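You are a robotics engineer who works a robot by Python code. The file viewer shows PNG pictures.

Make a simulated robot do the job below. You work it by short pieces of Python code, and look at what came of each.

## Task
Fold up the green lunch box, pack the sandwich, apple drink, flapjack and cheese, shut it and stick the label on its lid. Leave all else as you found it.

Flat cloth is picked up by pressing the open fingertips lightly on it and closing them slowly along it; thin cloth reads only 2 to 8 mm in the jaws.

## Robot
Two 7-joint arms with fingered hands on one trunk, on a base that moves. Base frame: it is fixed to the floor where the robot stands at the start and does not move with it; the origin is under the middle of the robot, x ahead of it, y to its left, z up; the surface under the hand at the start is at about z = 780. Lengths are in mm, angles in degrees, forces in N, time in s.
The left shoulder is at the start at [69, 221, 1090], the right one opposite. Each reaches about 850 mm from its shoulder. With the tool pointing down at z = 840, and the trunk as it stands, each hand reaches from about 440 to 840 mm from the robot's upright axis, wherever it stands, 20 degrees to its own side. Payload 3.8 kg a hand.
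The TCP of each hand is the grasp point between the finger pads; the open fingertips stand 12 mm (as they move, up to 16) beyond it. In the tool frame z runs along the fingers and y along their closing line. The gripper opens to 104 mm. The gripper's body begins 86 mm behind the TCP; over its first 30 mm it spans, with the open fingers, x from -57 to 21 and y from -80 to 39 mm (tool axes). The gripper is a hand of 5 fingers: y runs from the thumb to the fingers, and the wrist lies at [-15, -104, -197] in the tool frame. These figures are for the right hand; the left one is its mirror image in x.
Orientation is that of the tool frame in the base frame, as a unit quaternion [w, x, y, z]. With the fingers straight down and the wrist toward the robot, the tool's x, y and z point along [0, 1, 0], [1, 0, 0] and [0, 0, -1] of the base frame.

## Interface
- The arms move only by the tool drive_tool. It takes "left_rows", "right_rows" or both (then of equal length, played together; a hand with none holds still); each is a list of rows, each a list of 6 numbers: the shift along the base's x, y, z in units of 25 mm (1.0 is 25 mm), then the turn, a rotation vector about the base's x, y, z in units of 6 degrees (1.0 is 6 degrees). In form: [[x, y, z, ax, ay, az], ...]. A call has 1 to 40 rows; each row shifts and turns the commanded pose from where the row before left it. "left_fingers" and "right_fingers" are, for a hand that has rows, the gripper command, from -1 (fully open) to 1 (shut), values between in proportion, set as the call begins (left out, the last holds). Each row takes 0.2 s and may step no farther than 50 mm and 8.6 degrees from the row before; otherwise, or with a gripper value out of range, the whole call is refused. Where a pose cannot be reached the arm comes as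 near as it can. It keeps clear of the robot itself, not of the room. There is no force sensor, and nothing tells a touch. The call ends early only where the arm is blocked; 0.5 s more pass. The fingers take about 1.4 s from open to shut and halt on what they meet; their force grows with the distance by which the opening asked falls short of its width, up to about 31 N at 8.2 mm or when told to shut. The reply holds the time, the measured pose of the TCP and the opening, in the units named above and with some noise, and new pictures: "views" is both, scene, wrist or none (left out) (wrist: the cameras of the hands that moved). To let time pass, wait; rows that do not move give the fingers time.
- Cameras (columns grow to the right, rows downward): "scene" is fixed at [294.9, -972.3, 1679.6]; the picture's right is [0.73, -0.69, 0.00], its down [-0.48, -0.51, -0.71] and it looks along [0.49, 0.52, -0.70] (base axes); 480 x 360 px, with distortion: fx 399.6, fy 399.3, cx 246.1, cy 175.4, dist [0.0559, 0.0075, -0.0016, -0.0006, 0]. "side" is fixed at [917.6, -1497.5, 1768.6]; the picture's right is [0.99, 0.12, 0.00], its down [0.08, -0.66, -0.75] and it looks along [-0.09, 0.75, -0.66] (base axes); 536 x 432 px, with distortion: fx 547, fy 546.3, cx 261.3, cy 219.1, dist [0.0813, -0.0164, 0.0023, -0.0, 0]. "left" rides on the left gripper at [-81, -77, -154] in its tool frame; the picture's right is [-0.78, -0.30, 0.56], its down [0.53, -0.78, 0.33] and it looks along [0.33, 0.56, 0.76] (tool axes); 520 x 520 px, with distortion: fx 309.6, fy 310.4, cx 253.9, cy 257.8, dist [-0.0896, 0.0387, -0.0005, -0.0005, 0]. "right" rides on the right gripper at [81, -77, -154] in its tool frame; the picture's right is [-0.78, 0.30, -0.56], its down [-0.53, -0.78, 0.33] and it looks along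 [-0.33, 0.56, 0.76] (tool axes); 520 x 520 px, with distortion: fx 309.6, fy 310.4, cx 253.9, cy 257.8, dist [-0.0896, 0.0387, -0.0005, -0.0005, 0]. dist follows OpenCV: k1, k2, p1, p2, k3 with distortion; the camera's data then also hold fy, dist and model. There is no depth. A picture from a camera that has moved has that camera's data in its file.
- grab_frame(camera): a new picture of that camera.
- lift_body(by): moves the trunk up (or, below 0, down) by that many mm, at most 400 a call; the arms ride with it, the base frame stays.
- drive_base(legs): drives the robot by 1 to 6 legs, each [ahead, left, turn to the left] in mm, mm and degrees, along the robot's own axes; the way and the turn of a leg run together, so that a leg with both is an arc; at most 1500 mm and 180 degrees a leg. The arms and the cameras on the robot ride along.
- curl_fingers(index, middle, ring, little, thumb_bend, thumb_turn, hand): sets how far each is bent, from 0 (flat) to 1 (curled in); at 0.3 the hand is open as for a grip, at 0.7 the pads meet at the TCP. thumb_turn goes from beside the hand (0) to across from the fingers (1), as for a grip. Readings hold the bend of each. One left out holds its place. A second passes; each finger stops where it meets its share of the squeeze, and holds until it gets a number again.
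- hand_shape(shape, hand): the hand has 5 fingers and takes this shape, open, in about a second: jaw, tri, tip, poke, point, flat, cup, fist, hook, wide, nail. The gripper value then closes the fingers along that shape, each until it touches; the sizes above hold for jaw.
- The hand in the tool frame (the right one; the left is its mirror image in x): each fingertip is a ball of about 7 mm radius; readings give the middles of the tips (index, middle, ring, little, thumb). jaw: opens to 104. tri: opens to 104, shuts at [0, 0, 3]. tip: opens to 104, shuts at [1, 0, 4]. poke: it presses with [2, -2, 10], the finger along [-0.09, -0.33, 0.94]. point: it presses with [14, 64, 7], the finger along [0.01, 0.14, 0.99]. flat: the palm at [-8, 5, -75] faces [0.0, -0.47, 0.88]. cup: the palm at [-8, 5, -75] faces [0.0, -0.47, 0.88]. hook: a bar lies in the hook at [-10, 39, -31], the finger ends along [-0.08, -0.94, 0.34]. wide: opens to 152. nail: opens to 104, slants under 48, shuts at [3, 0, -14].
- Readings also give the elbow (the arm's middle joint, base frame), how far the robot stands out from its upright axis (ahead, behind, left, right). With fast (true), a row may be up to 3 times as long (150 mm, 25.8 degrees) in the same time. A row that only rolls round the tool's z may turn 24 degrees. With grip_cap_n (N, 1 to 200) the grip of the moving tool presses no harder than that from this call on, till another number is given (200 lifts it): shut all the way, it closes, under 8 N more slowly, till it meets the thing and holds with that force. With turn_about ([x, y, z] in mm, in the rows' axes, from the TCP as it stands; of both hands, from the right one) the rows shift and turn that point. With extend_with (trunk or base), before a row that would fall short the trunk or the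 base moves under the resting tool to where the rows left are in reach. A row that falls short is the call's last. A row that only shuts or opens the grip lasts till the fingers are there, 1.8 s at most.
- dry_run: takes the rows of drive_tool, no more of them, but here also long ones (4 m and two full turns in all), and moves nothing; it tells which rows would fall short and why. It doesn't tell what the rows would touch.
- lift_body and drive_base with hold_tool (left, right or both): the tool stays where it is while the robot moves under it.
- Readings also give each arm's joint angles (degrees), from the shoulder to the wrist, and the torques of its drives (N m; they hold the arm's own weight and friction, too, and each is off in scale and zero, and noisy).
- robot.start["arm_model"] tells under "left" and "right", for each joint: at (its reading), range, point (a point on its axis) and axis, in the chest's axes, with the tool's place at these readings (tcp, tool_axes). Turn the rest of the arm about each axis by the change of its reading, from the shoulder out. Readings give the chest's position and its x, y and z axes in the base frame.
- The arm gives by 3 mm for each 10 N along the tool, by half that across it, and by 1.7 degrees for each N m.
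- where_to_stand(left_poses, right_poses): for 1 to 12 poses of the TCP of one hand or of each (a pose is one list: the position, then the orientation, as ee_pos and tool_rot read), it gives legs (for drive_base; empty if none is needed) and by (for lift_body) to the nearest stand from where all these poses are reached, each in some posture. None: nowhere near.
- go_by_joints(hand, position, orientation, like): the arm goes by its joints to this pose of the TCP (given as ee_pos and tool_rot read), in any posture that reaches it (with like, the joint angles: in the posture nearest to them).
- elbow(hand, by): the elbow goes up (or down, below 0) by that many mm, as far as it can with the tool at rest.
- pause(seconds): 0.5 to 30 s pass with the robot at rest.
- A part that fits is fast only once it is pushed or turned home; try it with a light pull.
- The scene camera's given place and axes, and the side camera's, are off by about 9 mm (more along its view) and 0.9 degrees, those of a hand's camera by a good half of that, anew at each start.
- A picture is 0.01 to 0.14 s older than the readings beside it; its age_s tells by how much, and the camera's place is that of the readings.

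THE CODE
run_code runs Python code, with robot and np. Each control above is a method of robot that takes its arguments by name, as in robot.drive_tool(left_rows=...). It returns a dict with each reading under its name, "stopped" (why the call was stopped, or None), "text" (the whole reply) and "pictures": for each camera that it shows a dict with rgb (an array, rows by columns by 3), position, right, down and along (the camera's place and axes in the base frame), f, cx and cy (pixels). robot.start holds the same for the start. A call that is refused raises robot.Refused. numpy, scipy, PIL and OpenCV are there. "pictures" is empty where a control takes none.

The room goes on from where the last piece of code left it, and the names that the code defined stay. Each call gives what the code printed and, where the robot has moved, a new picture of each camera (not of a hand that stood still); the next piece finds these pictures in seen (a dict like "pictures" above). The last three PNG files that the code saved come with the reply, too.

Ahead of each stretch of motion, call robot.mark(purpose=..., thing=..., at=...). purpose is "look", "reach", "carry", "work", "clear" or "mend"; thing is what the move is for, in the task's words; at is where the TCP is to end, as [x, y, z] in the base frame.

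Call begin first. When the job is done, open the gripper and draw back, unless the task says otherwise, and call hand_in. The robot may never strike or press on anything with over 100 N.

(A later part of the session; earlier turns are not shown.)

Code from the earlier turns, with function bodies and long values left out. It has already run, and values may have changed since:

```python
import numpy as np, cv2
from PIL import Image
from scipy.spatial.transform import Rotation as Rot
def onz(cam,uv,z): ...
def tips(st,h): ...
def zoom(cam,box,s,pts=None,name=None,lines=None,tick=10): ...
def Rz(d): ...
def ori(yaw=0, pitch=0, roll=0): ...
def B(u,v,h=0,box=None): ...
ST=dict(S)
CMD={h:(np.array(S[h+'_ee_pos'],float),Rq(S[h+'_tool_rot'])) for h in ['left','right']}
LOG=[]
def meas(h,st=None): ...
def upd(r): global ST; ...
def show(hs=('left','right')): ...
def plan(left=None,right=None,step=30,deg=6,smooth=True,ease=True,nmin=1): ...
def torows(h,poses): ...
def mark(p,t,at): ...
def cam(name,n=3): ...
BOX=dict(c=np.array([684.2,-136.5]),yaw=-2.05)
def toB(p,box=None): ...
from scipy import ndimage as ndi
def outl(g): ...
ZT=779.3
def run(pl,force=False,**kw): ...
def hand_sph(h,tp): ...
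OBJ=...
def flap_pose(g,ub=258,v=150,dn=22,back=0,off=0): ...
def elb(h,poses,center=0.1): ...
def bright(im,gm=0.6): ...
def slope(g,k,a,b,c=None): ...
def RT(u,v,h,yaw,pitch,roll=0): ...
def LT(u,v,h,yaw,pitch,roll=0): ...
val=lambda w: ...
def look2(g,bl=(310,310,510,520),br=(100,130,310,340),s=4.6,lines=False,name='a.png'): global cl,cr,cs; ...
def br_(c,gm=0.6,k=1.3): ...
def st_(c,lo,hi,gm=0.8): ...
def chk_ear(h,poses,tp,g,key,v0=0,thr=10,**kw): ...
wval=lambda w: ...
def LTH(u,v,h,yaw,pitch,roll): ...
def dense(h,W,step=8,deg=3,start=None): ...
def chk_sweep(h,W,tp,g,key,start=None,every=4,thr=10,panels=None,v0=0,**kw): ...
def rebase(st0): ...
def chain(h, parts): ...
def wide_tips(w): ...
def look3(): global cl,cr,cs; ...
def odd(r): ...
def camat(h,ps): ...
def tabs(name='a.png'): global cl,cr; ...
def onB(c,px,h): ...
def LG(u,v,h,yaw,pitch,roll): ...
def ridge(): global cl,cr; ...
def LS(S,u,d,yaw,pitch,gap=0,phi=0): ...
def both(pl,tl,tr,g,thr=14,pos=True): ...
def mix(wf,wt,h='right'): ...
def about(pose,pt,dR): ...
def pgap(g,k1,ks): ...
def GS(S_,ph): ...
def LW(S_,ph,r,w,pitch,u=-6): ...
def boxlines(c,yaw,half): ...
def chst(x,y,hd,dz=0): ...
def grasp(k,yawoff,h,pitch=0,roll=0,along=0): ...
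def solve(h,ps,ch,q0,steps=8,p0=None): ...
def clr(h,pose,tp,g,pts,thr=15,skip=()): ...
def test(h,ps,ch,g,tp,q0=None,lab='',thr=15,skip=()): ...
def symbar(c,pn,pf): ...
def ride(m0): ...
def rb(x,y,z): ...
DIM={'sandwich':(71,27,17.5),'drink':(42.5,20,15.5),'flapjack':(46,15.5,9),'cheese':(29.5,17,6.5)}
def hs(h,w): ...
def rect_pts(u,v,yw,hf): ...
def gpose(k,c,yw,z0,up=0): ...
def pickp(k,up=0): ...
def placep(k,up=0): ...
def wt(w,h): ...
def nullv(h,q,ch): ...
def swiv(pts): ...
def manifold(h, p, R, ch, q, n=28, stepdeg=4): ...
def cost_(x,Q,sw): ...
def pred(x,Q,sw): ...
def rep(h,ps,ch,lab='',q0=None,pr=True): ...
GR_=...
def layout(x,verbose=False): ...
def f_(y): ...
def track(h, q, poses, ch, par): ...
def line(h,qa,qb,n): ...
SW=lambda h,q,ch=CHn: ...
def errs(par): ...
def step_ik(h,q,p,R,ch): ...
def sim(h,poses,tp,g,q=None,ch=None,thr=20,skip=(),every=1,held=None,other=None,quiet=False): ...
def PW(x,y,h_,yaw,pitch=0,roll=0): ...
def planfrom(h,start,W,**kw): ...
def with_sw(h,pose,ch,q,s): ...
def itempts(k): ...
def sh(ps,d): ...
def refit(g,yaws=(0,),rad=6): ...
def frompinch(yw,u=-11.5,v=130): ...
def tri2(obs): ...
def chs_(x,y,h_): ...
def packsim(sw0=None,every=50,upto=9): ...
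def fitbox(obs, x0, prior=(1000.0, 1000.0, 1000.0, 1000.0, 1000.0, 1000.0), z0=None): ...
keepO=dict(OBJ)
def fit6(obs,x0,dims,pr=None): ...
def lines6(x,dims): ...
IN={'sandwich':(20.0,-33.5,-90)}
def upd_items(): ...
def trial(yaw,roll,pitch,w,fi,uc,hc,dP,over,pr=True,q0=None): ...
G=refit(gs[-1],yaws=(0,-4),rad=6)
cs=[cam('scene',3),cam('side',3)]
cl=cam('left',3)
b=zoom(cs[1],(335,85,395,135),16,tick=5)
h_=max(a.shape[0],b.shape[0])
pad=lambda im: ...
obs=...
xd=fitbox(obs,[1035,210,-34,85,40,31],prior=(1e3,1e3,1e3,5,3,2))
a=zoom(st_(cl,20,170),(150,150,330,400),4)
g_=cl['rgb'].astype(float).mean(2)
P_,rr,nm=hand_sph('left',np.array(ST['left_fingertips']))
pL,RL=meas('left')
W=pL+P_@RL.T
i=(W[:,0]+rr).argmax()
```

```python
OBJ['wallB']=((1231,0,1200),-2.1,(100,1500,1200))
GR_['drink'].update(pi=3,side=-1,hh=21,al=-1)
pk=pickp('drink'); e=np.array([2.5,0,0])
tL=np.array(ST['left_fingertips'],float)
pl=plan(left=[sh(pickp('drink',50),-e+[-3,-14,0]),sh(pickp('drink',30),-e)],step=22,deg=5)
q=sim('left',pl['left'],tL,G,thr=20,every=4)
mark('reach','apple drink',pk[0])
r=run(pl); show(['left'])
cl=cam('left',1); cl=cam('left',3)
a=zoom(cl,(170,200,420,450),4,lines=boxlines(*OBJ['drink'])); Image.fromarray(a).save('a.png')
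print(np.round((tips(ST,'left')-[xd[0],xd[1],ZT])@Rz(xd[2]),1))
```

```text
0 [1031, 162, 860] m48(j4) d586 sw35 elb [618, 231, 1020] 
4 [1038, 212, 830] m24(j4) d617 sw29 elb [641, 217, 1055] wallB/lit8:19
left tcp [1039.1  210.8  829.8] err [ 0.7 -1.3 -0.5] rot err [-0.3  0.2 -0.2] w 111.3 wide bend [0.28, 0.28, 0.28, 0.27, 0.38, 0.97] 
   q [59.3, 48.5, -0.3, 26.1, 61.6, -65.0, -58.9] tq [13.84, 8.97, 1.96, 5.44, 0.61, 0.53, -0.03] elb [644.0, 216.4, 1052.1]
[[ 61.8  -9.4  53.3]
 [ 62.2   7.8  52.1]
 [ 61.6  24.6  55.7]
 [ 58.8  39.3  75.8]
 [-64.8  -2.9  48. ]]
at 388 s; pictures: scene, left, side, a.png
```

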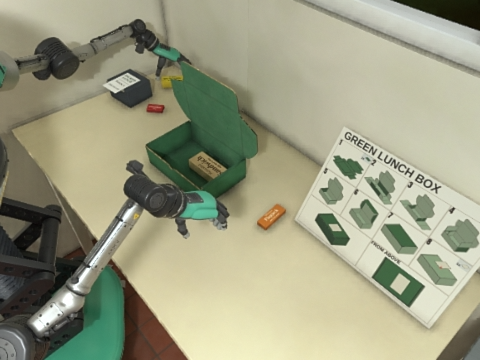

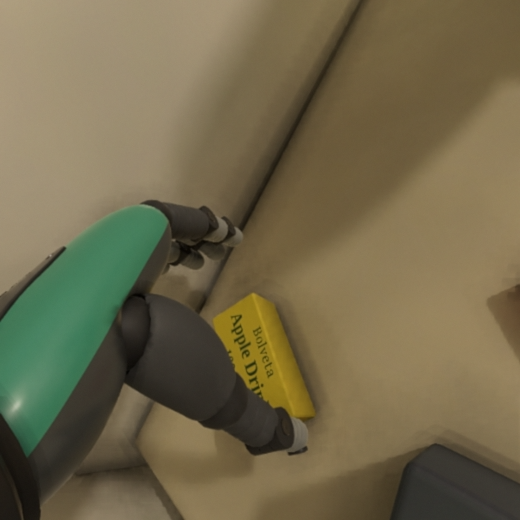

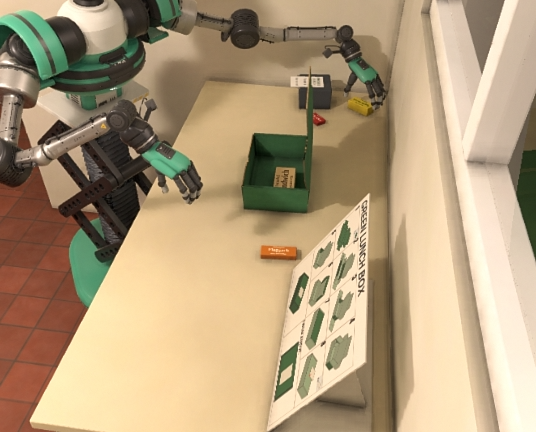

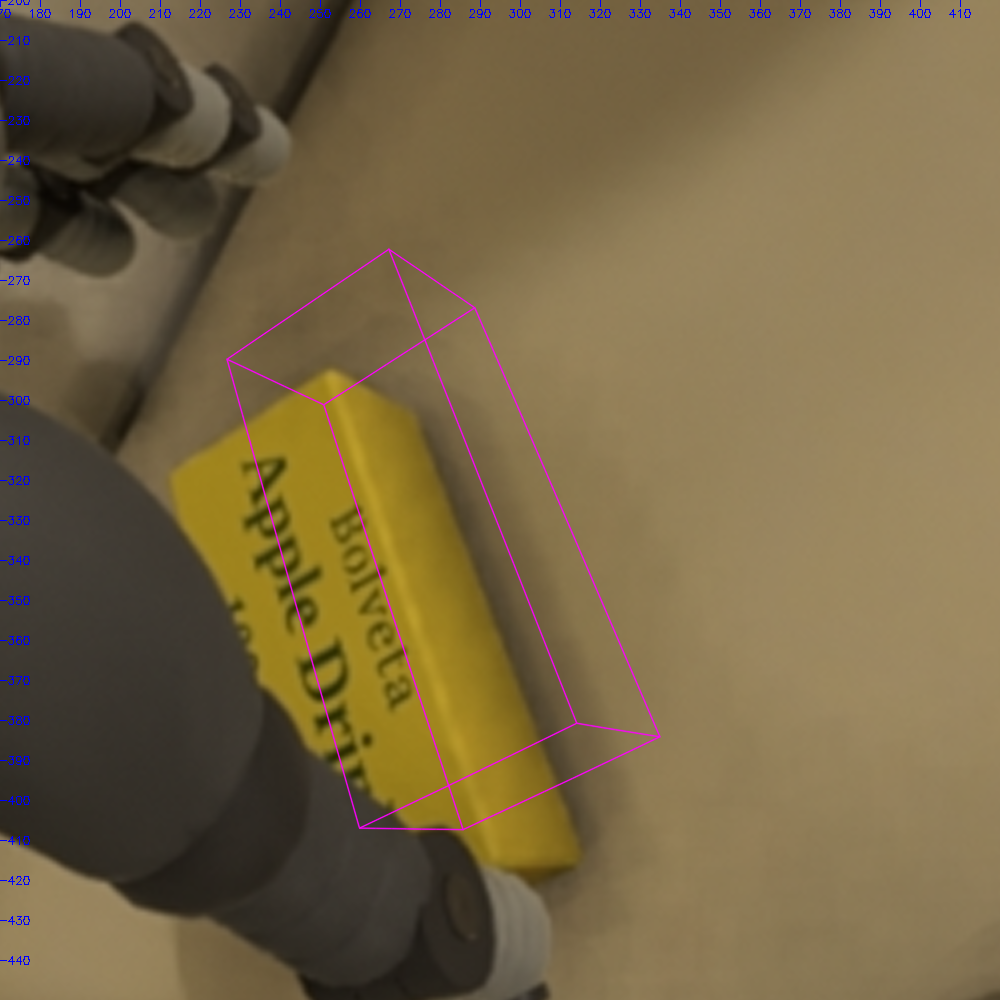

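```python
c_a=cl
r=upd(robot.pause(seconds=0.6))
cl=cam('left',1); cl=cam('left',3); cs=[cam('scene',3),cam('side',3)]
a=zoom(c_a,(190,260,350,450),5); b=zoom(cl,(190,260,350,450),5); Image.fromarray(np.hstack([a,b])).save('a.png')
Image.fromarray(zoom(cs[1],(335,80,395,130),16,tick=5)).save('b.png')
```

```text
at 389 s; pictures: scene, side, a.png, b.png
```

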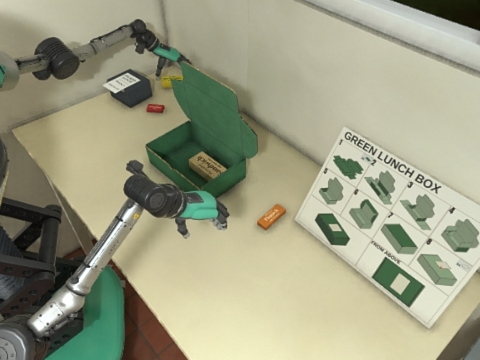

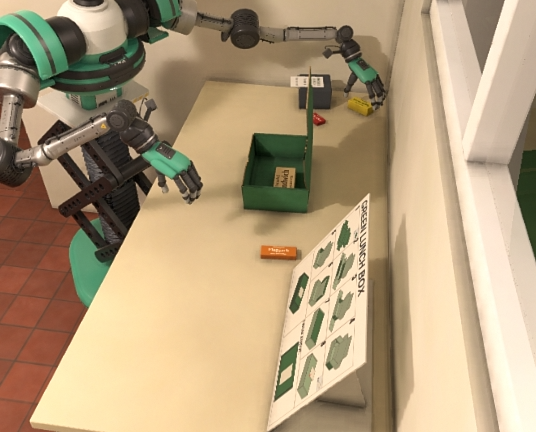

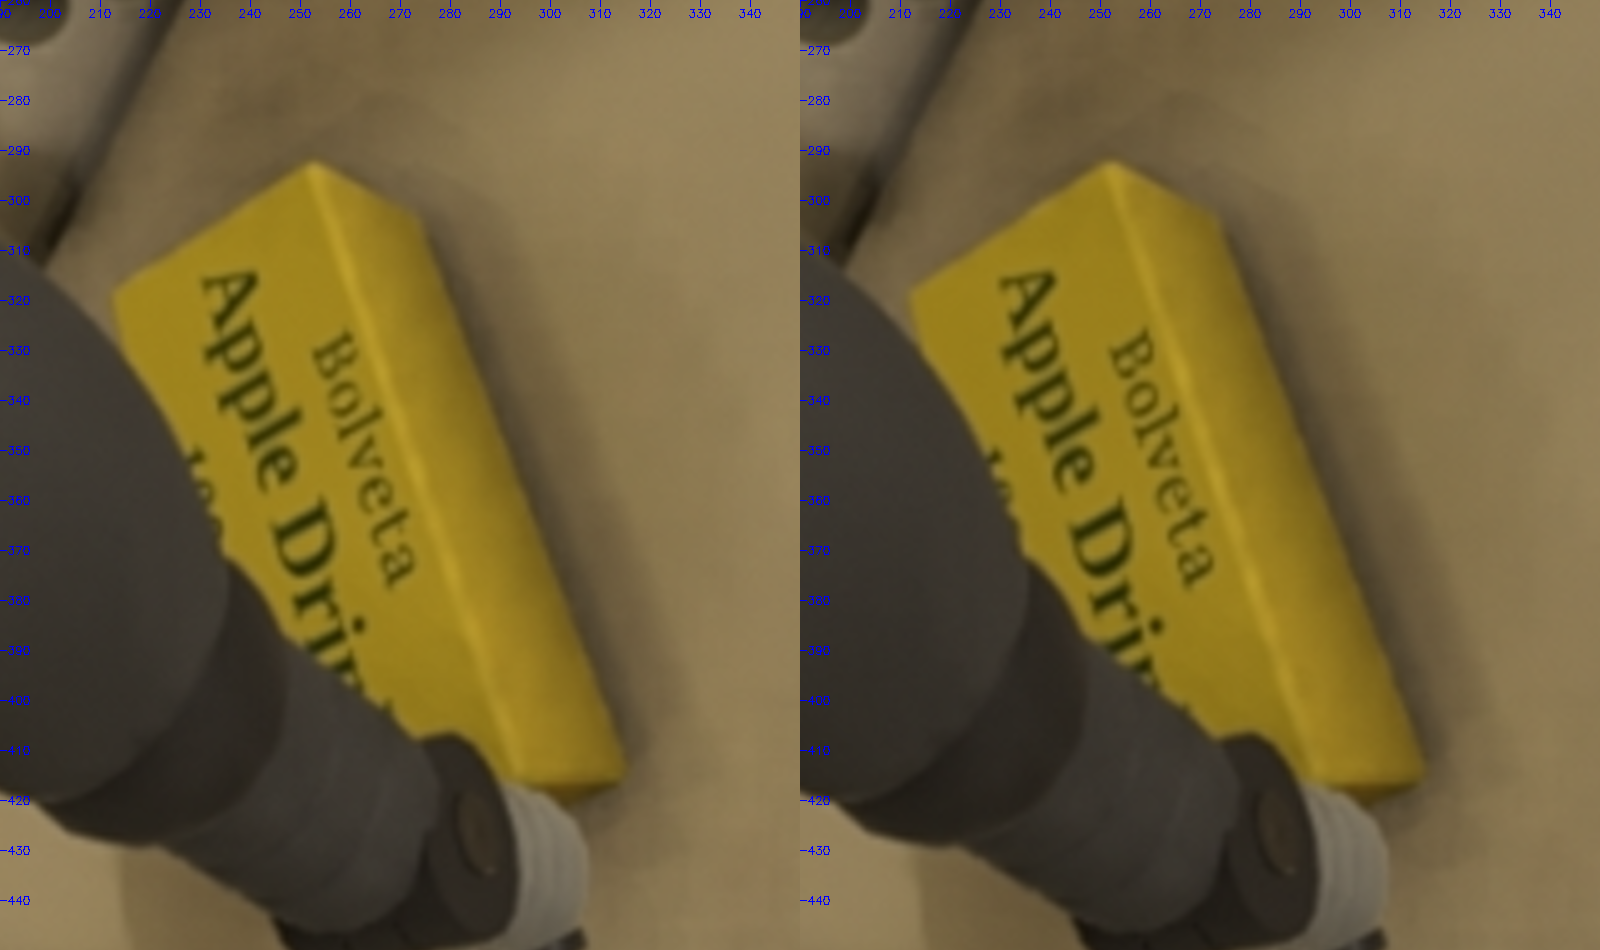

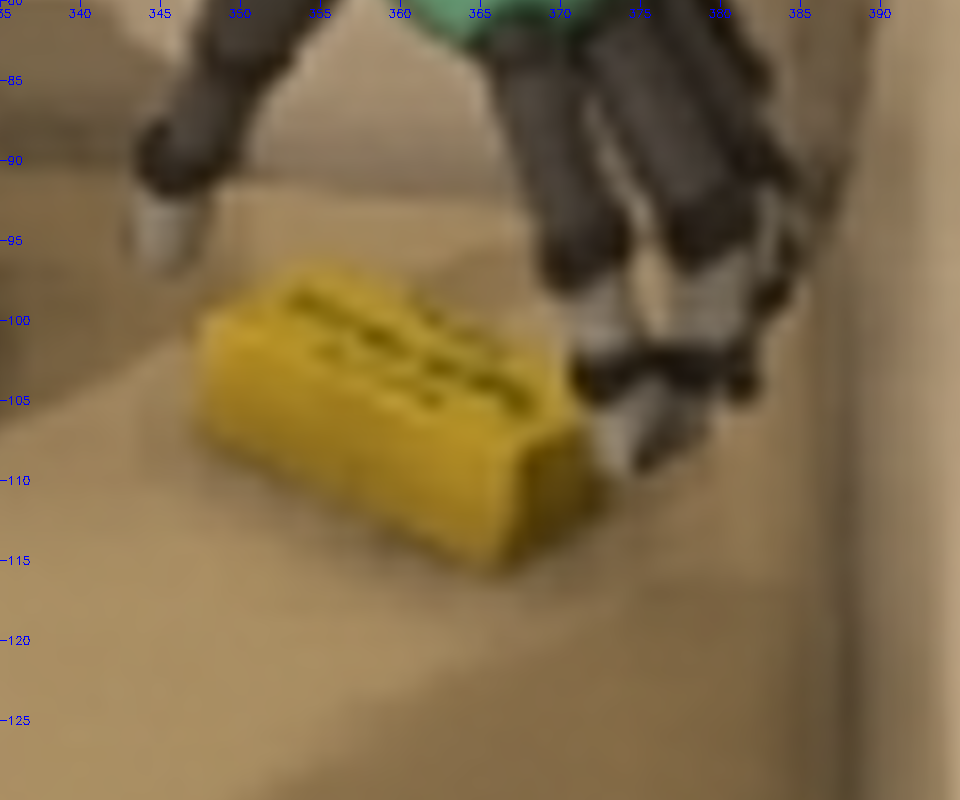

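```python
obs=[(cl,(1,-1,1),(252.5,292),1),(cl,(1,-1,0),(273.5,303.5),1),(cl,(1,1,1),(211.5,318.3),1),(cl,(-1,-1,1),(294,416.5),1),(cl,(-1,-1,0),(315.5,415.5),1),
     (cs[1],(1,-1,1),(367,108.3),0.6),(cs[1],(1,-1,0),(366.3,116),0.6),(cs[1],(-1,-1,0),(347.3,106.8),0.6),(cs[1],(-1,-1,1),(347.5,99.7),0.5)]
xd=fitbox(obs,[1045,235,-39,84,37.5,30],prior=(1e3,1e3,1e3,3,2,1))
OBJ['drink']=((xd[0],xd[1],ZT+15),xd[2],(xd[3]/2,xd[4]/2,15))
for pi,ro,dy in ((3,0,0),(5,0,0),(3,8,0),(4,12,0),(3,8,4),(3,15,0)):
    R_=ori(xd[2]+dy,pi,ro); t84=wide_tips(84); t84[:,2]-=2.8
    mid=((t84[0]+t84[1])/2*0.5+t84[4]*0.5); pg=np.array([xd[0],xd[1],ZT+17.5])+Rz(xd[2])@[-1,0,0]-R_@mid
    print('==',pi,ro,dy,pg,np.round((pg+t84@R_.T-[xd[0],xd[1],ZT])@Rz(xd[2])).tolist())
    pl=plan(left=[sh((pg,R_),[-1,-3,20]),(pg,R_)],step=14,deg=4)
    q=sim('left',pl['left'],tL,G,thr=10,every=40,skip=('table',))
    print(robot.dry_run(left_rows=torows('left',pl['left']))['text'].split('\n')[0][:300])
```

```text
fit [1045.6  237.   -39.    83.1   38.3   29.5] res [-0.5  0.1  0.5 -0.2  0.2  0.  -0.4  0.   0.5  0.1  0.6  0.3  0.3  0.3  0.5  0.5  0.8  0.2]
== 3 0 0 [1044.2  236.7  799.3] [[48.0, -7.0, 20.0], [48.0, 10.0, 19.0], [49.0, 26.0, 22.0], [46.0, 42.0, 40.0], [-50.0, -1.0, 16.0]]
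0 [1040, 219, 829] m18(j4) d620 sw27 elb [647, 212, 1067] 
1 [1042, 230, 824] SHORT2 m12(j4) d622 sw25 elb [652, 210, 1079] 
2 [1044, 235, 817] SHORT4 m12(j4) d622 sw27 elb [650, 211, 1076] 
3 [1044, 236, 806] SHORT6 m12(j4) d622 sw29 elb [649, 212, 1072] 
4 [1044, 237, 799] SHORT7 m12(j4) d622 sw32 elb [648, 212, 1069] 
left hand would fall short: row 2, 3, 4, 5 (row 2: the arm is stretched; short by 10.0 mm and 0.0 degrees; the last pose is in reach with the trunk moved by -50.0 mm; with extend_with the robot looks for a place from which the rows are in reach)
== 5 0 0 [1044.2  236.8  799.3] [[47.0, -7.0, 21.0], [48.0, 10.0, 20.0], [48.0, 26.0, 24.0], [45.0, 42.0, 42.0], [-50.0, -1.0, 14.0]]
0 [1040, 219, 829] m20(j4) d620 sw27 elb [645, 214, 1064] 
1 [1042, 230, 824] SHORT1 m12(j4) d623 sw24 elb [651, 211, 1080] 
2 [1043, 235, 817] SHORT3 m12(j4) d623 sw25 elb [649, 213, 1076] 
3 [1044, 236, 806] SHORT5 m12(j4) d623 sw27 elb [648, 213, 1071] 
4 [1044, 237, 799] SHORT6 m12(j4) d623 sw29 elb [647, 213, 1068] 
left hand would fall short: row 2, 3, 4, 5 (row 2: the arm is stretched; short by 7.0 mm and 0.0 degrees; the last pose is in reach with the trunk moved by -150.0 mm; with extend_with the robot looks for a place from which the rows are in reach)
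== 3 8 0 [1044.   236.5  799.1] [[48.0, -7.0, 19.0], [48.0, 9.0, 20.0], [49.0, 25.0, 26.0], [46.0, 38.0, 46.0], [-50.0, -1.0, 16.0]]
0 [1040, 219, 829] m26(j4) d615 sw30 elb [638, 220, 1051] 
4 [1044, 236, 799] m27(j4) d615 sw33 elb [631, 222, 1037] 
every row is in reach
== 4 12 0 [1043.9  236.4  799. ] [[47.0, -7.0, 19.0], [48.0, 9.0, 22.0], [48.0, 25.0, 28.0], [46.0, 36.0, 49.0], [-50.0, -1.0, 15.0]]
0 [1039, 217, 830] m28(j4) d614 sw31 elb [636, 222, 1047] 
5 [1044, 236, 799] m37(j4) d603 sw37 elb [613, 235, 1017] 
every row is in reach
== 3 8 4 [1044.1  236.4  799.1] [[48.0, -4.0, 19.0], [47.0, 13.0, 20.0], [47.0, 29.0, 26.0], [43.0, 41.0, 46.0], [-50.0, -5.0, 16.0]]
0 [1040, 218, 830] m28(j4) d614 sw31 elb [636, 222, 1048] 
4 [1044, 236, 799] m33(j4) d609 sw36 elb [622, 229, 1026] 
every row is in reach
== 3 15 0 [1043.9  236.3  798.9] [[48.0, -7.0, 18.0], [48.0, 9.0, 21.0], [49.0, 24.0, 29.0], [46.0, 34.0, 50.0], [-50.0, -1.0, 16.0]]
0 [1039, 216, 830] m28(j4) d614 sw31 elb [636, 221, 1047] 
6 [1044, 236, 799] m42(j4) d597 sw40 elb [607, 241, 1010] 
every row is in reach
at 389 s; pictures: scene, side
```

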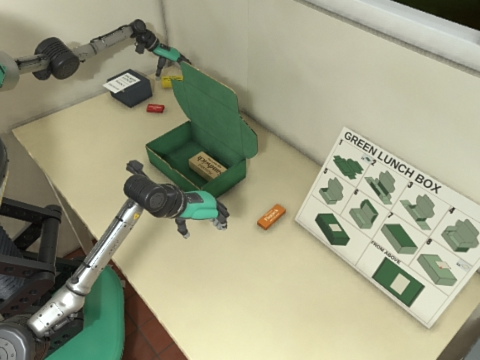

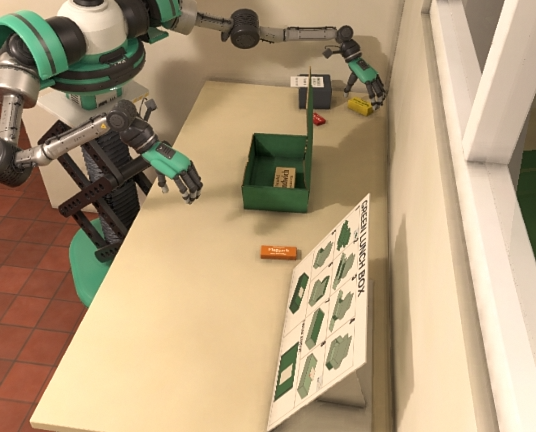

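```python
R_=ori(xd[2]+0.4,3,10); mid=((t84[0]+t84[1])/2*0.5+t84[4]*0.5); pg=np.array([xd[0],xd[1],ZT+18.0])+Rz(xd[2])@[-1.5,0.8,0]-R_@mid
pl=plan(left=[sh((pg,R_),[-2,-2,22]),sh((pg,R_),[-1,0.5,0])],step=14,deg=4)
mark('reach','apple drink',pg)
r=run(pl); show(['left'])
cl=cam('left',1); cl=cam('left',3)
a=zoom(cl,(170,200,420,450),4,lines=boxlines(*OBJ['drink'])); Image.fromarray(a).save('a.png')
print(np.round((tips(ST,'left')-[xd[0],xd[1],ZT])@Rz(xd[2]),1))
```

```text
left tcp [1045.1  237.5  799.2] err [ 2.  -0.3 -0.4] rot err [-0.2  0.2 -0.4] w 111.3 wide bend [0.28, 0.28, 0.28, 0.27, 0.38, 0.97] 
   q [49.7, 48.7, 1.5, 32.6, 61.2, -56.2, -61.4] tq [12.57, 10.56, 2.83, 6.16, 0.56, 0.65, 0.03] elb [623.6, 226.5, 1030.8]
[[ 62.7  -6.3  21.5]
 [ 63.   10.9  23.3]
 [ 62.4  26.8  29.8]
 [ 59.5  37.8  52.1]
 [-63.9   0.5  17.5]]
at 391 s; pictures: scene, left, side, a.png
```

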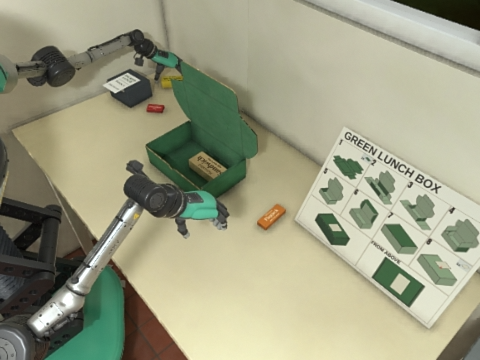

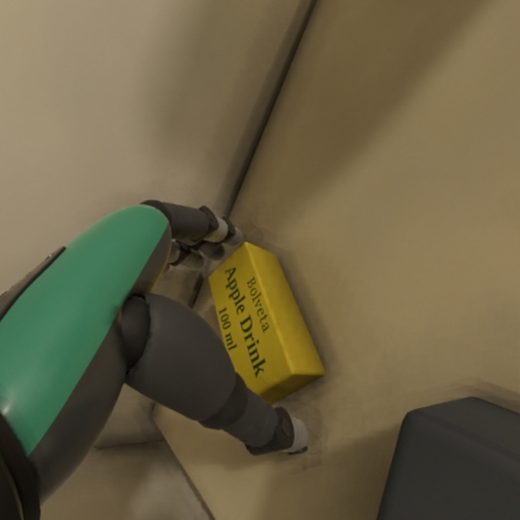

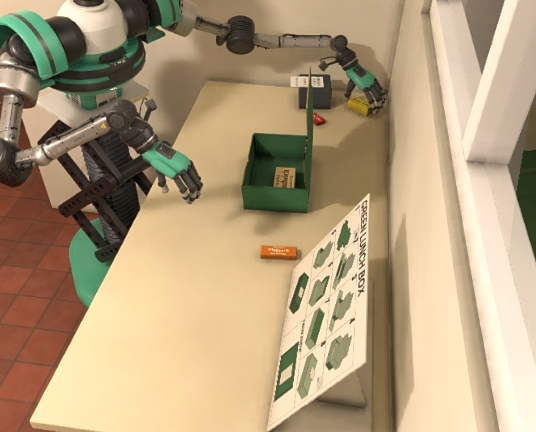

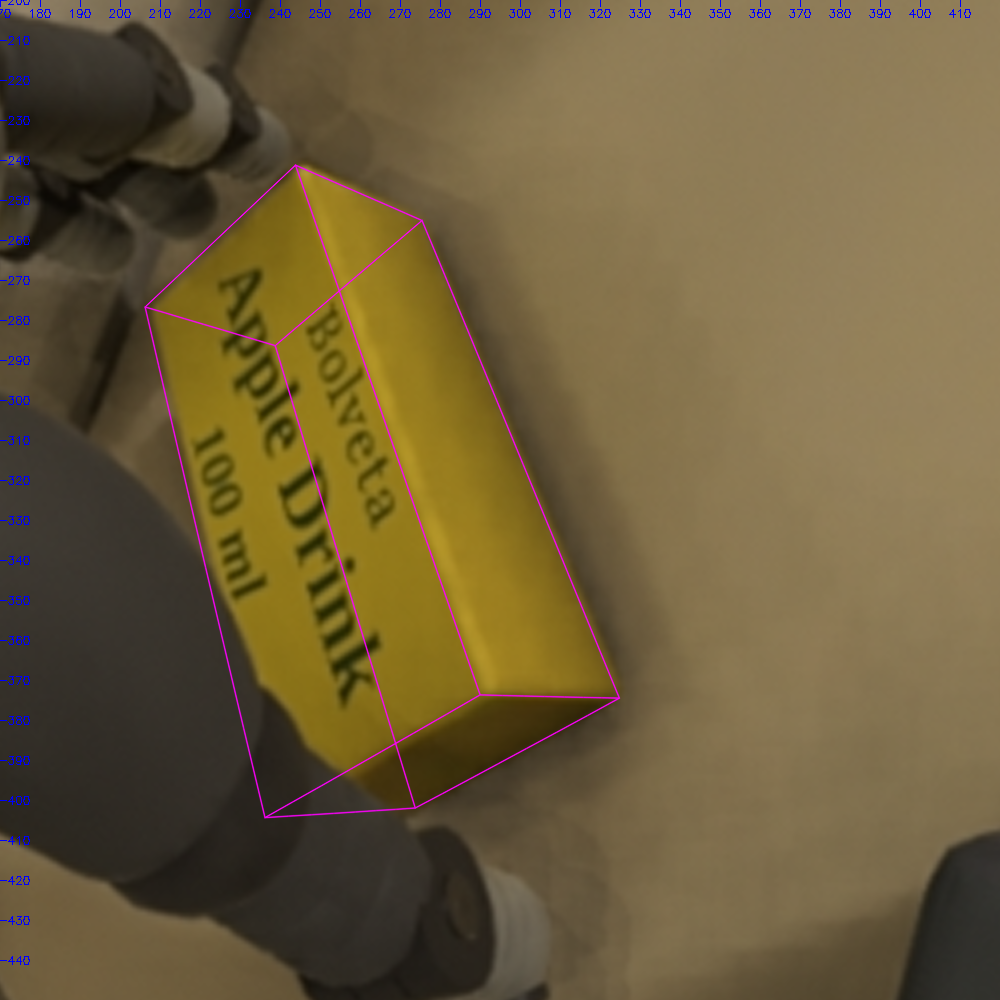

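```python
r=run({'left':[CMD['left']]},left_fingers=wval(75),grip_cap_n=17); show(['left'])
cl=cam('left',1); c_grip=cam('left',2); tpD=np.array(ST['left_fingertips'],float); print(tpD)
print(np.round((tips(ST,'left')-[xd[0],xd[1],ZT])@Rz(xd[2]),1))
pL,RL=meas('left'); DIM['drink']=(41.5,19,15)
cW=np.array([xd[0],xd[1],ZT+15]); cD=(cW-pL)@RL; RD_in=RL.T@Rz(xd[2])
Pd=np.array([(a,b,c) for a in np.linspace(-1,1,5) for b in (-1,1) for c in (-1,1)])*np.array(DIM['drink']); heldD=cD+Pd@RD_in.T
keepO['drink2']=OBJ.pop('drink')
Rp=Rz(BOX['yaw']-xd[2])@CMD['left'][1]; pcD=(B(6,62,2.7+15)-Rp@cD,Rp); print(toB(pcD[0]))
p0=CMD['left']; ywp=BOX['yaw']
W1=[sh(p0,[-4,-4,30]),(p0[0]+[-30,-26,85],Rz(3)@p0[1])]
W2=[PW(930,150,116,-30,4,8),PW(842,80,122,-20,5,6),PW(790,-25,124,-9,5,6),sh(pcD,[-14,40,106]),sh(pcD,[-10,4,85]),sh(pcD,[-5,0,48])]
W3=[sh(pcD,[-2,0,18]),pcD]
pl1=plan(left=W1,step=24,deg=6); pl2=planfrom('left',W1[-1],W2,step=34,deg=6); pl3=planfrom('left',W2[-1],W3,step=16,deg=6)
q=sim('left',pl1['left']+pl2+pl3,tpD,G,thr=20,held=heldD,every=5)
```

```text
left tcp [1045.2  237.3  799.4] err [ 2.1 -0.5 -0.2] rot err [-0.2  0.1 -0.4] w 81.7 wide bend [0.39, 0.39, 0.43, 0.43, 0.39, 0.98] 
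   q [49.7, 48.7, 1.4, 32.8, 61.1, -56.2, -61.3] tq [13.66, 10.95, 2.72, 5.83, 0.58, 0.65, -0.02] elb [623.6, 226.5, 1030.8]
[[ -5.3  46.5   4.4]
 [ 10.9  48.2   3.6]
 [ 28.3  42.7   0.2]
 [ 42.   44.3 -13.7]
 [ -0.3 -46.5   3. ]]
[[ 46.2  -4.9  17.3]
 [ 47.9  10.9  20.9]
 [ 42.2  27.5  26.9]
 [ 43.1  38.7  43. ]
 [-46.7   0.6  14.7]]
[ 5.5 62.  22.8]
0 [1042, 237, 812] m37(j4) d604 sw37 elb [617, 236, 1024] table/th8:19 item-table:12
5 [1000, 202, 887] m49(j6) d535 sw47 elb [574, 285, 1011]  
10 [865, 103, 900] m26(j4) d373 sw48 elb [494, 306, 962]  
15 [790, -40, 904] m13(j6) d326 sw41 elb [542, 225, 933]  
20 [803, -151, 850] m10(j6) d432 sw34 elb [570, 111, 926] lid/mid5:20 IL/lit8:18 
21 [804, -151, 844] m10(j6) d434 sw34 elb [569, 112, 925] lid/mid5:20 IL/lit8:16 item-sandwich:19
22 [805, -151, 832] m12(j6) d439 sw34 elb [566, 114, 923] lid/mid5:20 IL/lit8:15 item-sandwich:17
23 [806, -151, 820] m14(j6) d443 sw35 elb [563, 115, 920] K/mid5:19 lid/mid5:20 IL/lit8:15 item-sandwich:17
24 [807, -151, 808] m16(j6) d448 sw35 elb [561, 117, 919] base/th8:13 K/mid5:17 IL/lit8:15 table/th8:16 item-table:9 item-sandwich:16
25 [808, -151, 802] m16(j6) d451 sw35 elb [559, 117, 918] base/th8:7 K/mid5:16 IL/lit8:15 table/th8:10 sandwich/idx6:20 item-table:3 item-sandwich:16
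at 392 s; pictures: scene, left, side
```

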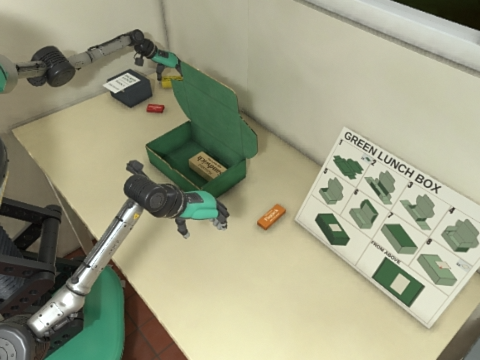

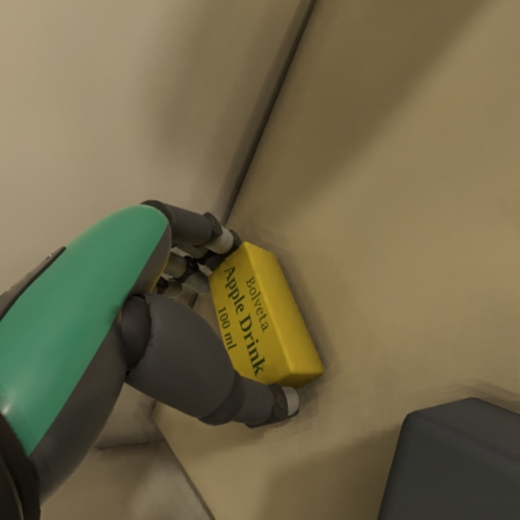

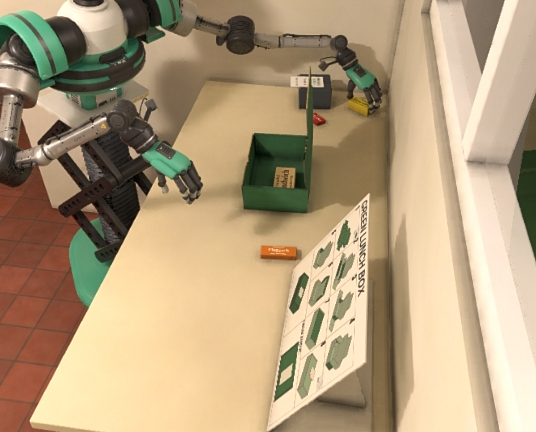

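```python
def ymask(c):
    a=c['rgb'].astype(float); m=(a[...,2]<0.45*a[...,0])&(a[...,1]>0.65*a[...,0])&(a[...,1]<1.05*a[...,0])&(a[...,0]>50)
    m[:220]=0; m[:,:190]=0; m[420:]=0; m[:,360:]=0; ys,xs_=np.nonzero(m); return len(ys),xs_.mean(),ys.mean()
pcD=(B(8,60,2.7+15)-Rp@cD,Rp)
W2=[PW(930,150,116,-30,4,8),PW(842,80,122,-20,5,6),PW(790,-25,124,-9,5,6),sh(pcD,[-14,40,106]),sh(pcD,[-10,4,85]),sh(pcD,[-5,0,48])]
mark('carry','apple drink',pcD[0])
m0=ymask(c_grip); r=run(pl1,views='wrist'); m1=ymask(r['pictures']['left']); print(m0,m1)
if abs(m1[1]-m0[1])<5 and abs(m1[2]-m0[2])<6:
    r=run(plan(left=W2,step=34,deg=6))
show(['left'])
cl=cam('left',1); cl=cam('left',3); cs=[cam('scene',3),cam('side',3)]; print(ymask(cl))
pL,RL=meas('left'); xs=np.r_[pL+RL@cD,np.degrees(Rot.from_matrix(RL@RD_in).as_rotvec())]
a=zoom(cl,(0,0,520,520),2,lines=outl(G)+lines6(xs,DIM['drink']),tick=50); Image.fromarray(a).save('a.png')
```

```text
(10844, np.float64(261.98994835853927), np.float64(319.4138694208779)) (10803, np.float64(262.31167268351385), np.float64(319.6951772655744))
left tcp [ 807.7 -147.9  848.6] err [ 2.6  5.  -1.5] rot err [-0.2  0.2 -0.3] w 81.7 wide bend [0.39, 0.39, 0.43, 0.43, 0.39, 0.98] 
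   q [37.0, 21.0, -32.1, 103.1, -6.5, -104.0, 52.5] tq [13.67, 1.02, 4.52, 5.82, -0.82, 0.45, 0.0] elb [567.4, 109.8, 924.0]
(11125, np.float64(264.83937078651684), np.float64(318.6835056179775))
at 397 s; pictures: scene, left, side, a.png
```

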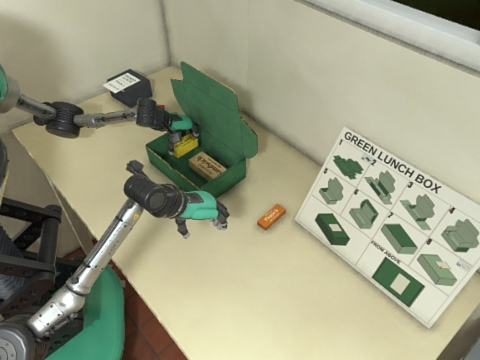

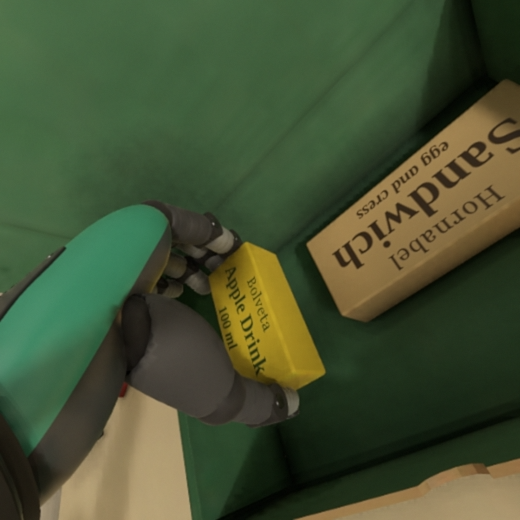

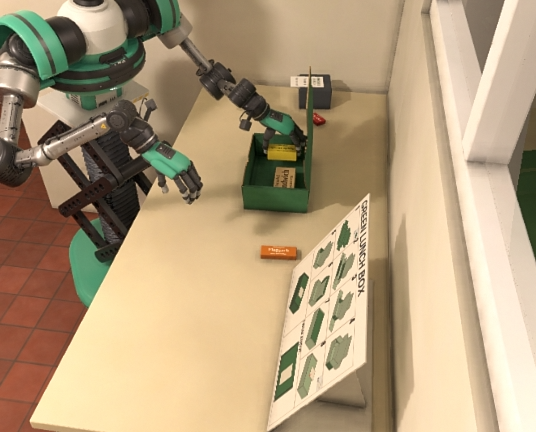

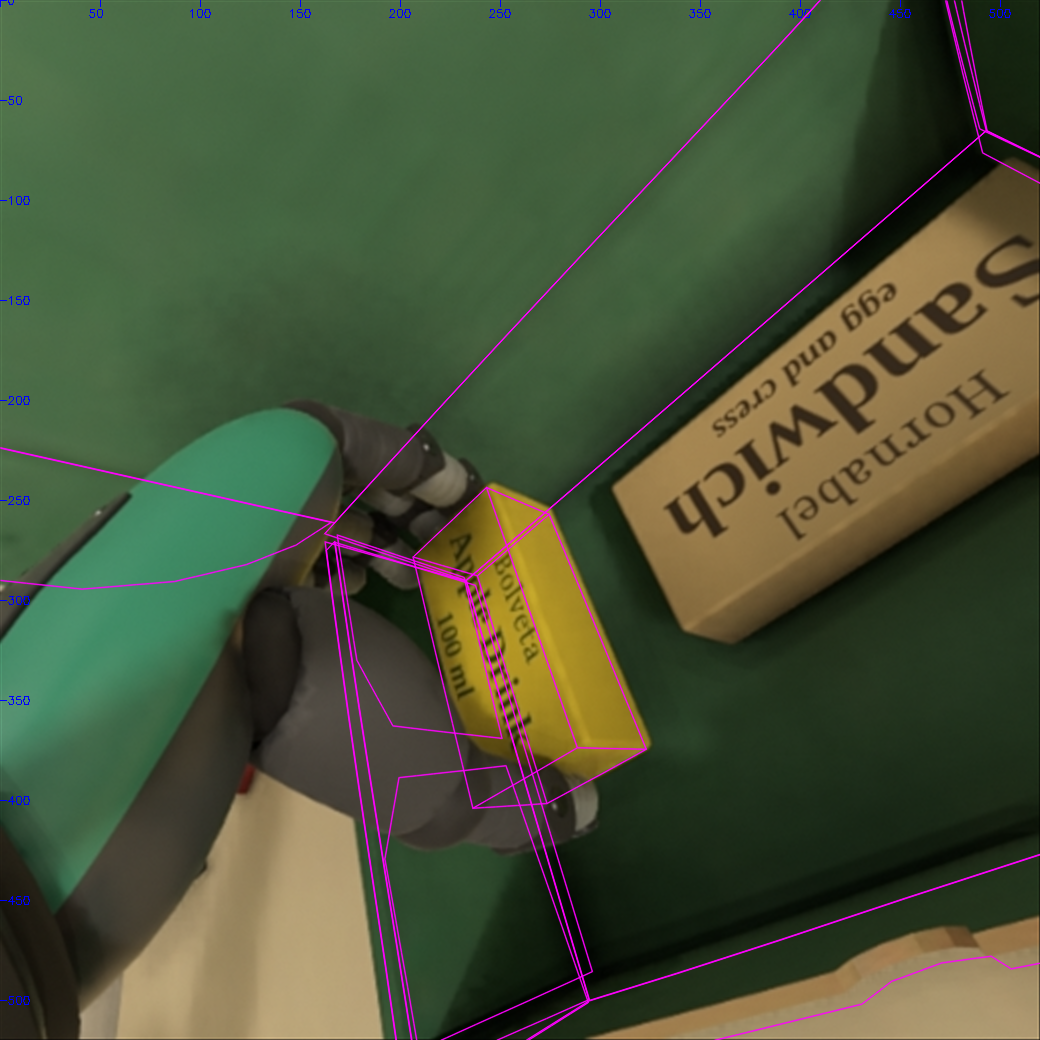

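```python
pc2=sh(pcD,[-2,-2,1.2])
pl=plan(left=[sh(pc2,[-1.5,0,18]),pc2],step=15,deg=6)
r=run(pl); show(['left'])
mark('clear','apple drink',pc2[0])
r=run({'left':[CMD['left']]},left_fingers=wval(96)); show(['left'])
cl=cam('left',1); cl=cam('left',3); cs=[cam('scene',3),cam('side',3)]; cr=cam('right',3)
pL,RL=meas('left'); xs=np.r_[pL+RL@cD,np.degrees(Rot.from_matrix(RL@RD_in).as_rotvec())]; print(toB(xs[:3]))
a=zoom(cl,(0,0,520,520),1.85,lines=outl(G)+lines6(xs,DIM['drink']),tick=50); b=zoom(cr,(0,0,520,520),1.85,lines=outl(G),tick=50); Image.fromarray(np.hstack([a,b])).save('a.png')
```

```text
left tcp [ 810.4 -154.9  802.7] err [ 2.3  0.  -0.6] rot err [-0.2  0.2 -0.3] w 81.7 wide bend [0.39, 0.39, 0.43, 0.43, 0.39, 0.99] 
   q [35.1, 20.5, -34.3, 97.5, -7.7, -97.6, 55.9] tq [12.77, 0.73, 4.33, 5.83, -0.68, 0.38, -0.02] elb [557.9, 111.7, 918.1]
left tcp [ 810.5 -154.7  802.5] err [ 2.4  0.2 -0.8] rot err [-0.2  0.2 -0.3] w 95.1 wide bend [0.34, 0.33, 0.33, 0.33, 0.33, 0.98] 
   q [35.0, 20.6, -34.3, 97.6, -7.7, -97.5, 55.9] tq [13.63, 0.11, 4.08, 5.28, -0.81, 0.26, -0.01] elb [557.9, 111.7, 918.1]
[ 8.3 58.2 18.1]
at 400 s; pictures: scene, left, side, a.png
```

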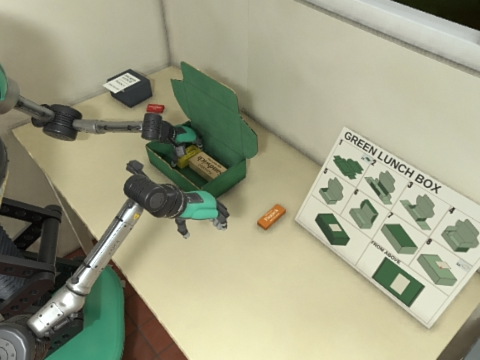

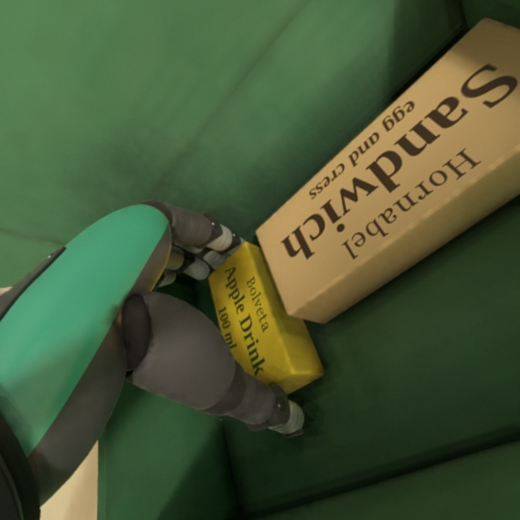

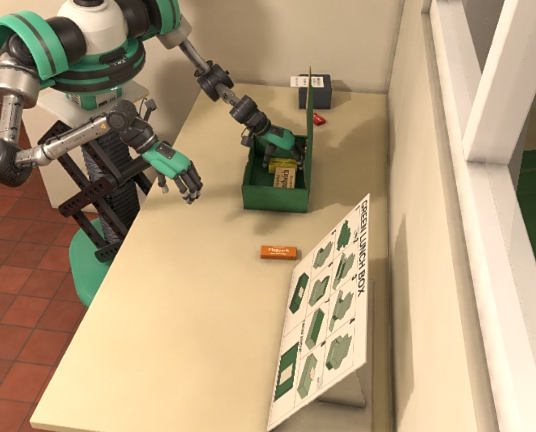

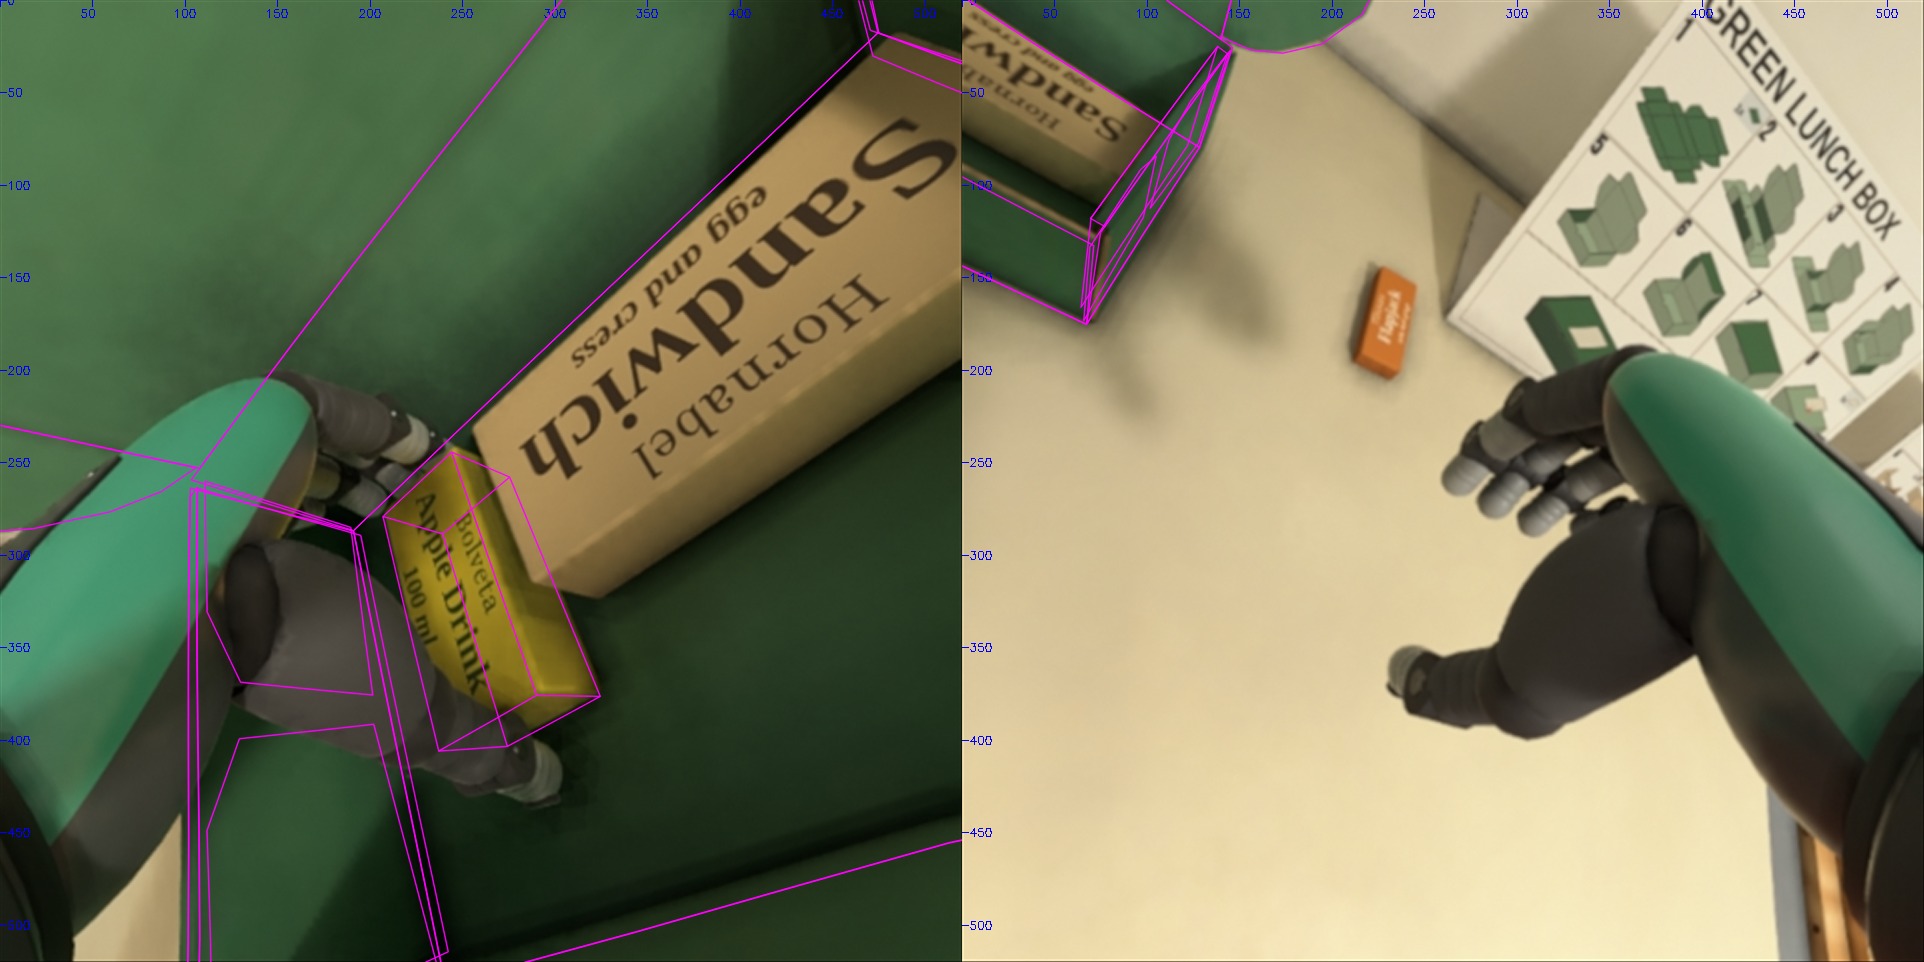

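```python
IN['drink']=(8.3,58.2,0); upd_items()
seen_sh={}
for r_ in LOG:
    for h in('left','right'):
        if r_.get(h+'_shape') not in (None,'jaw','wide','fingers'): seen_sh.setdefault(r_[h+'_shape'],(h,r_[h+'_width'],r_[h+'_bend'],r_[h+'_fingertips']))
print(seen_sh)
print('board corner',onz(cr,np.array([[261.5,171.5]]),ZT), onz(cs[0],np.array([[294,219.]]),ZT))
print('board top-left',tri2(cs[0],(343.5,126),cs[1],(369,192.5)) if True else None)
def legto(x,y,hd,st=None):
    x0,y0,h0=ST['robot x, y, heading'] if st is None else st
    d=Rz(-h0)@[x-x0,y-y0,0]; th=np.radians(hd-h0)
    if abs(th)<1e-6: return [d[0],d[1],0]
    V=np.array([[np.sin(th),-(1-np.cos(th))],[1-np.cos(th),np.sin(th)]])/th
    return [*np.linalg.solve(V,d[:2]),hd-h0]
print([k for k in ST])
```

```text
{'poke': ('left', 0.0, [0.66, 0.92, 0.92, 0.93, 1.0, 0.95], [[-1.4, 6.8, 4.9], [8.9, -4.9, -45.3], [24.9, -6.9, -50.7], [37.6, -9.1, -57.0], [-10.1, -0.2, -38.8]]), 'nail': ('right', 103.2, [0.31, 0.9, 0.92, 0.92, 0.3, 0.97], [[1.5, 57.8, 3.0], [-9.0, -4.1, -41.8], [-24.2, -8.5, -50.0], [-35.5, -10.1, -54.5], [0.4, -59.0, 1.6]]), 'flat': ('right', 96.2, [0.04, 0.05, 0.09, 0.17, 0.33, 0.09], [[11.0, 92.0, -19.5], [-10.7, 98.0, -12.7], [-31.7, 88.1, -15.2], [-53.4, 64.8, -28.0], [49.8, 51.6, -47.3]])}
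board corner [[ 886.8 -565.8  779.3]] [[ 882.7 -558.8  779.3]]
Traceback (most recent call last):
  File "code281", line 8, in <module>
    print('board top-left',tri2(cs[0],(343.5,126),cs[1],(369,192.5)) if True else None)
                           ~~~~^^^^^^^^^^^^^^^^^^^^^^^^^^^^^^^^^^^^^
TypeError: tri2() takes 1 positional argument but 4 were given
at 400 s; pictures: none, as the robot has not moved
```

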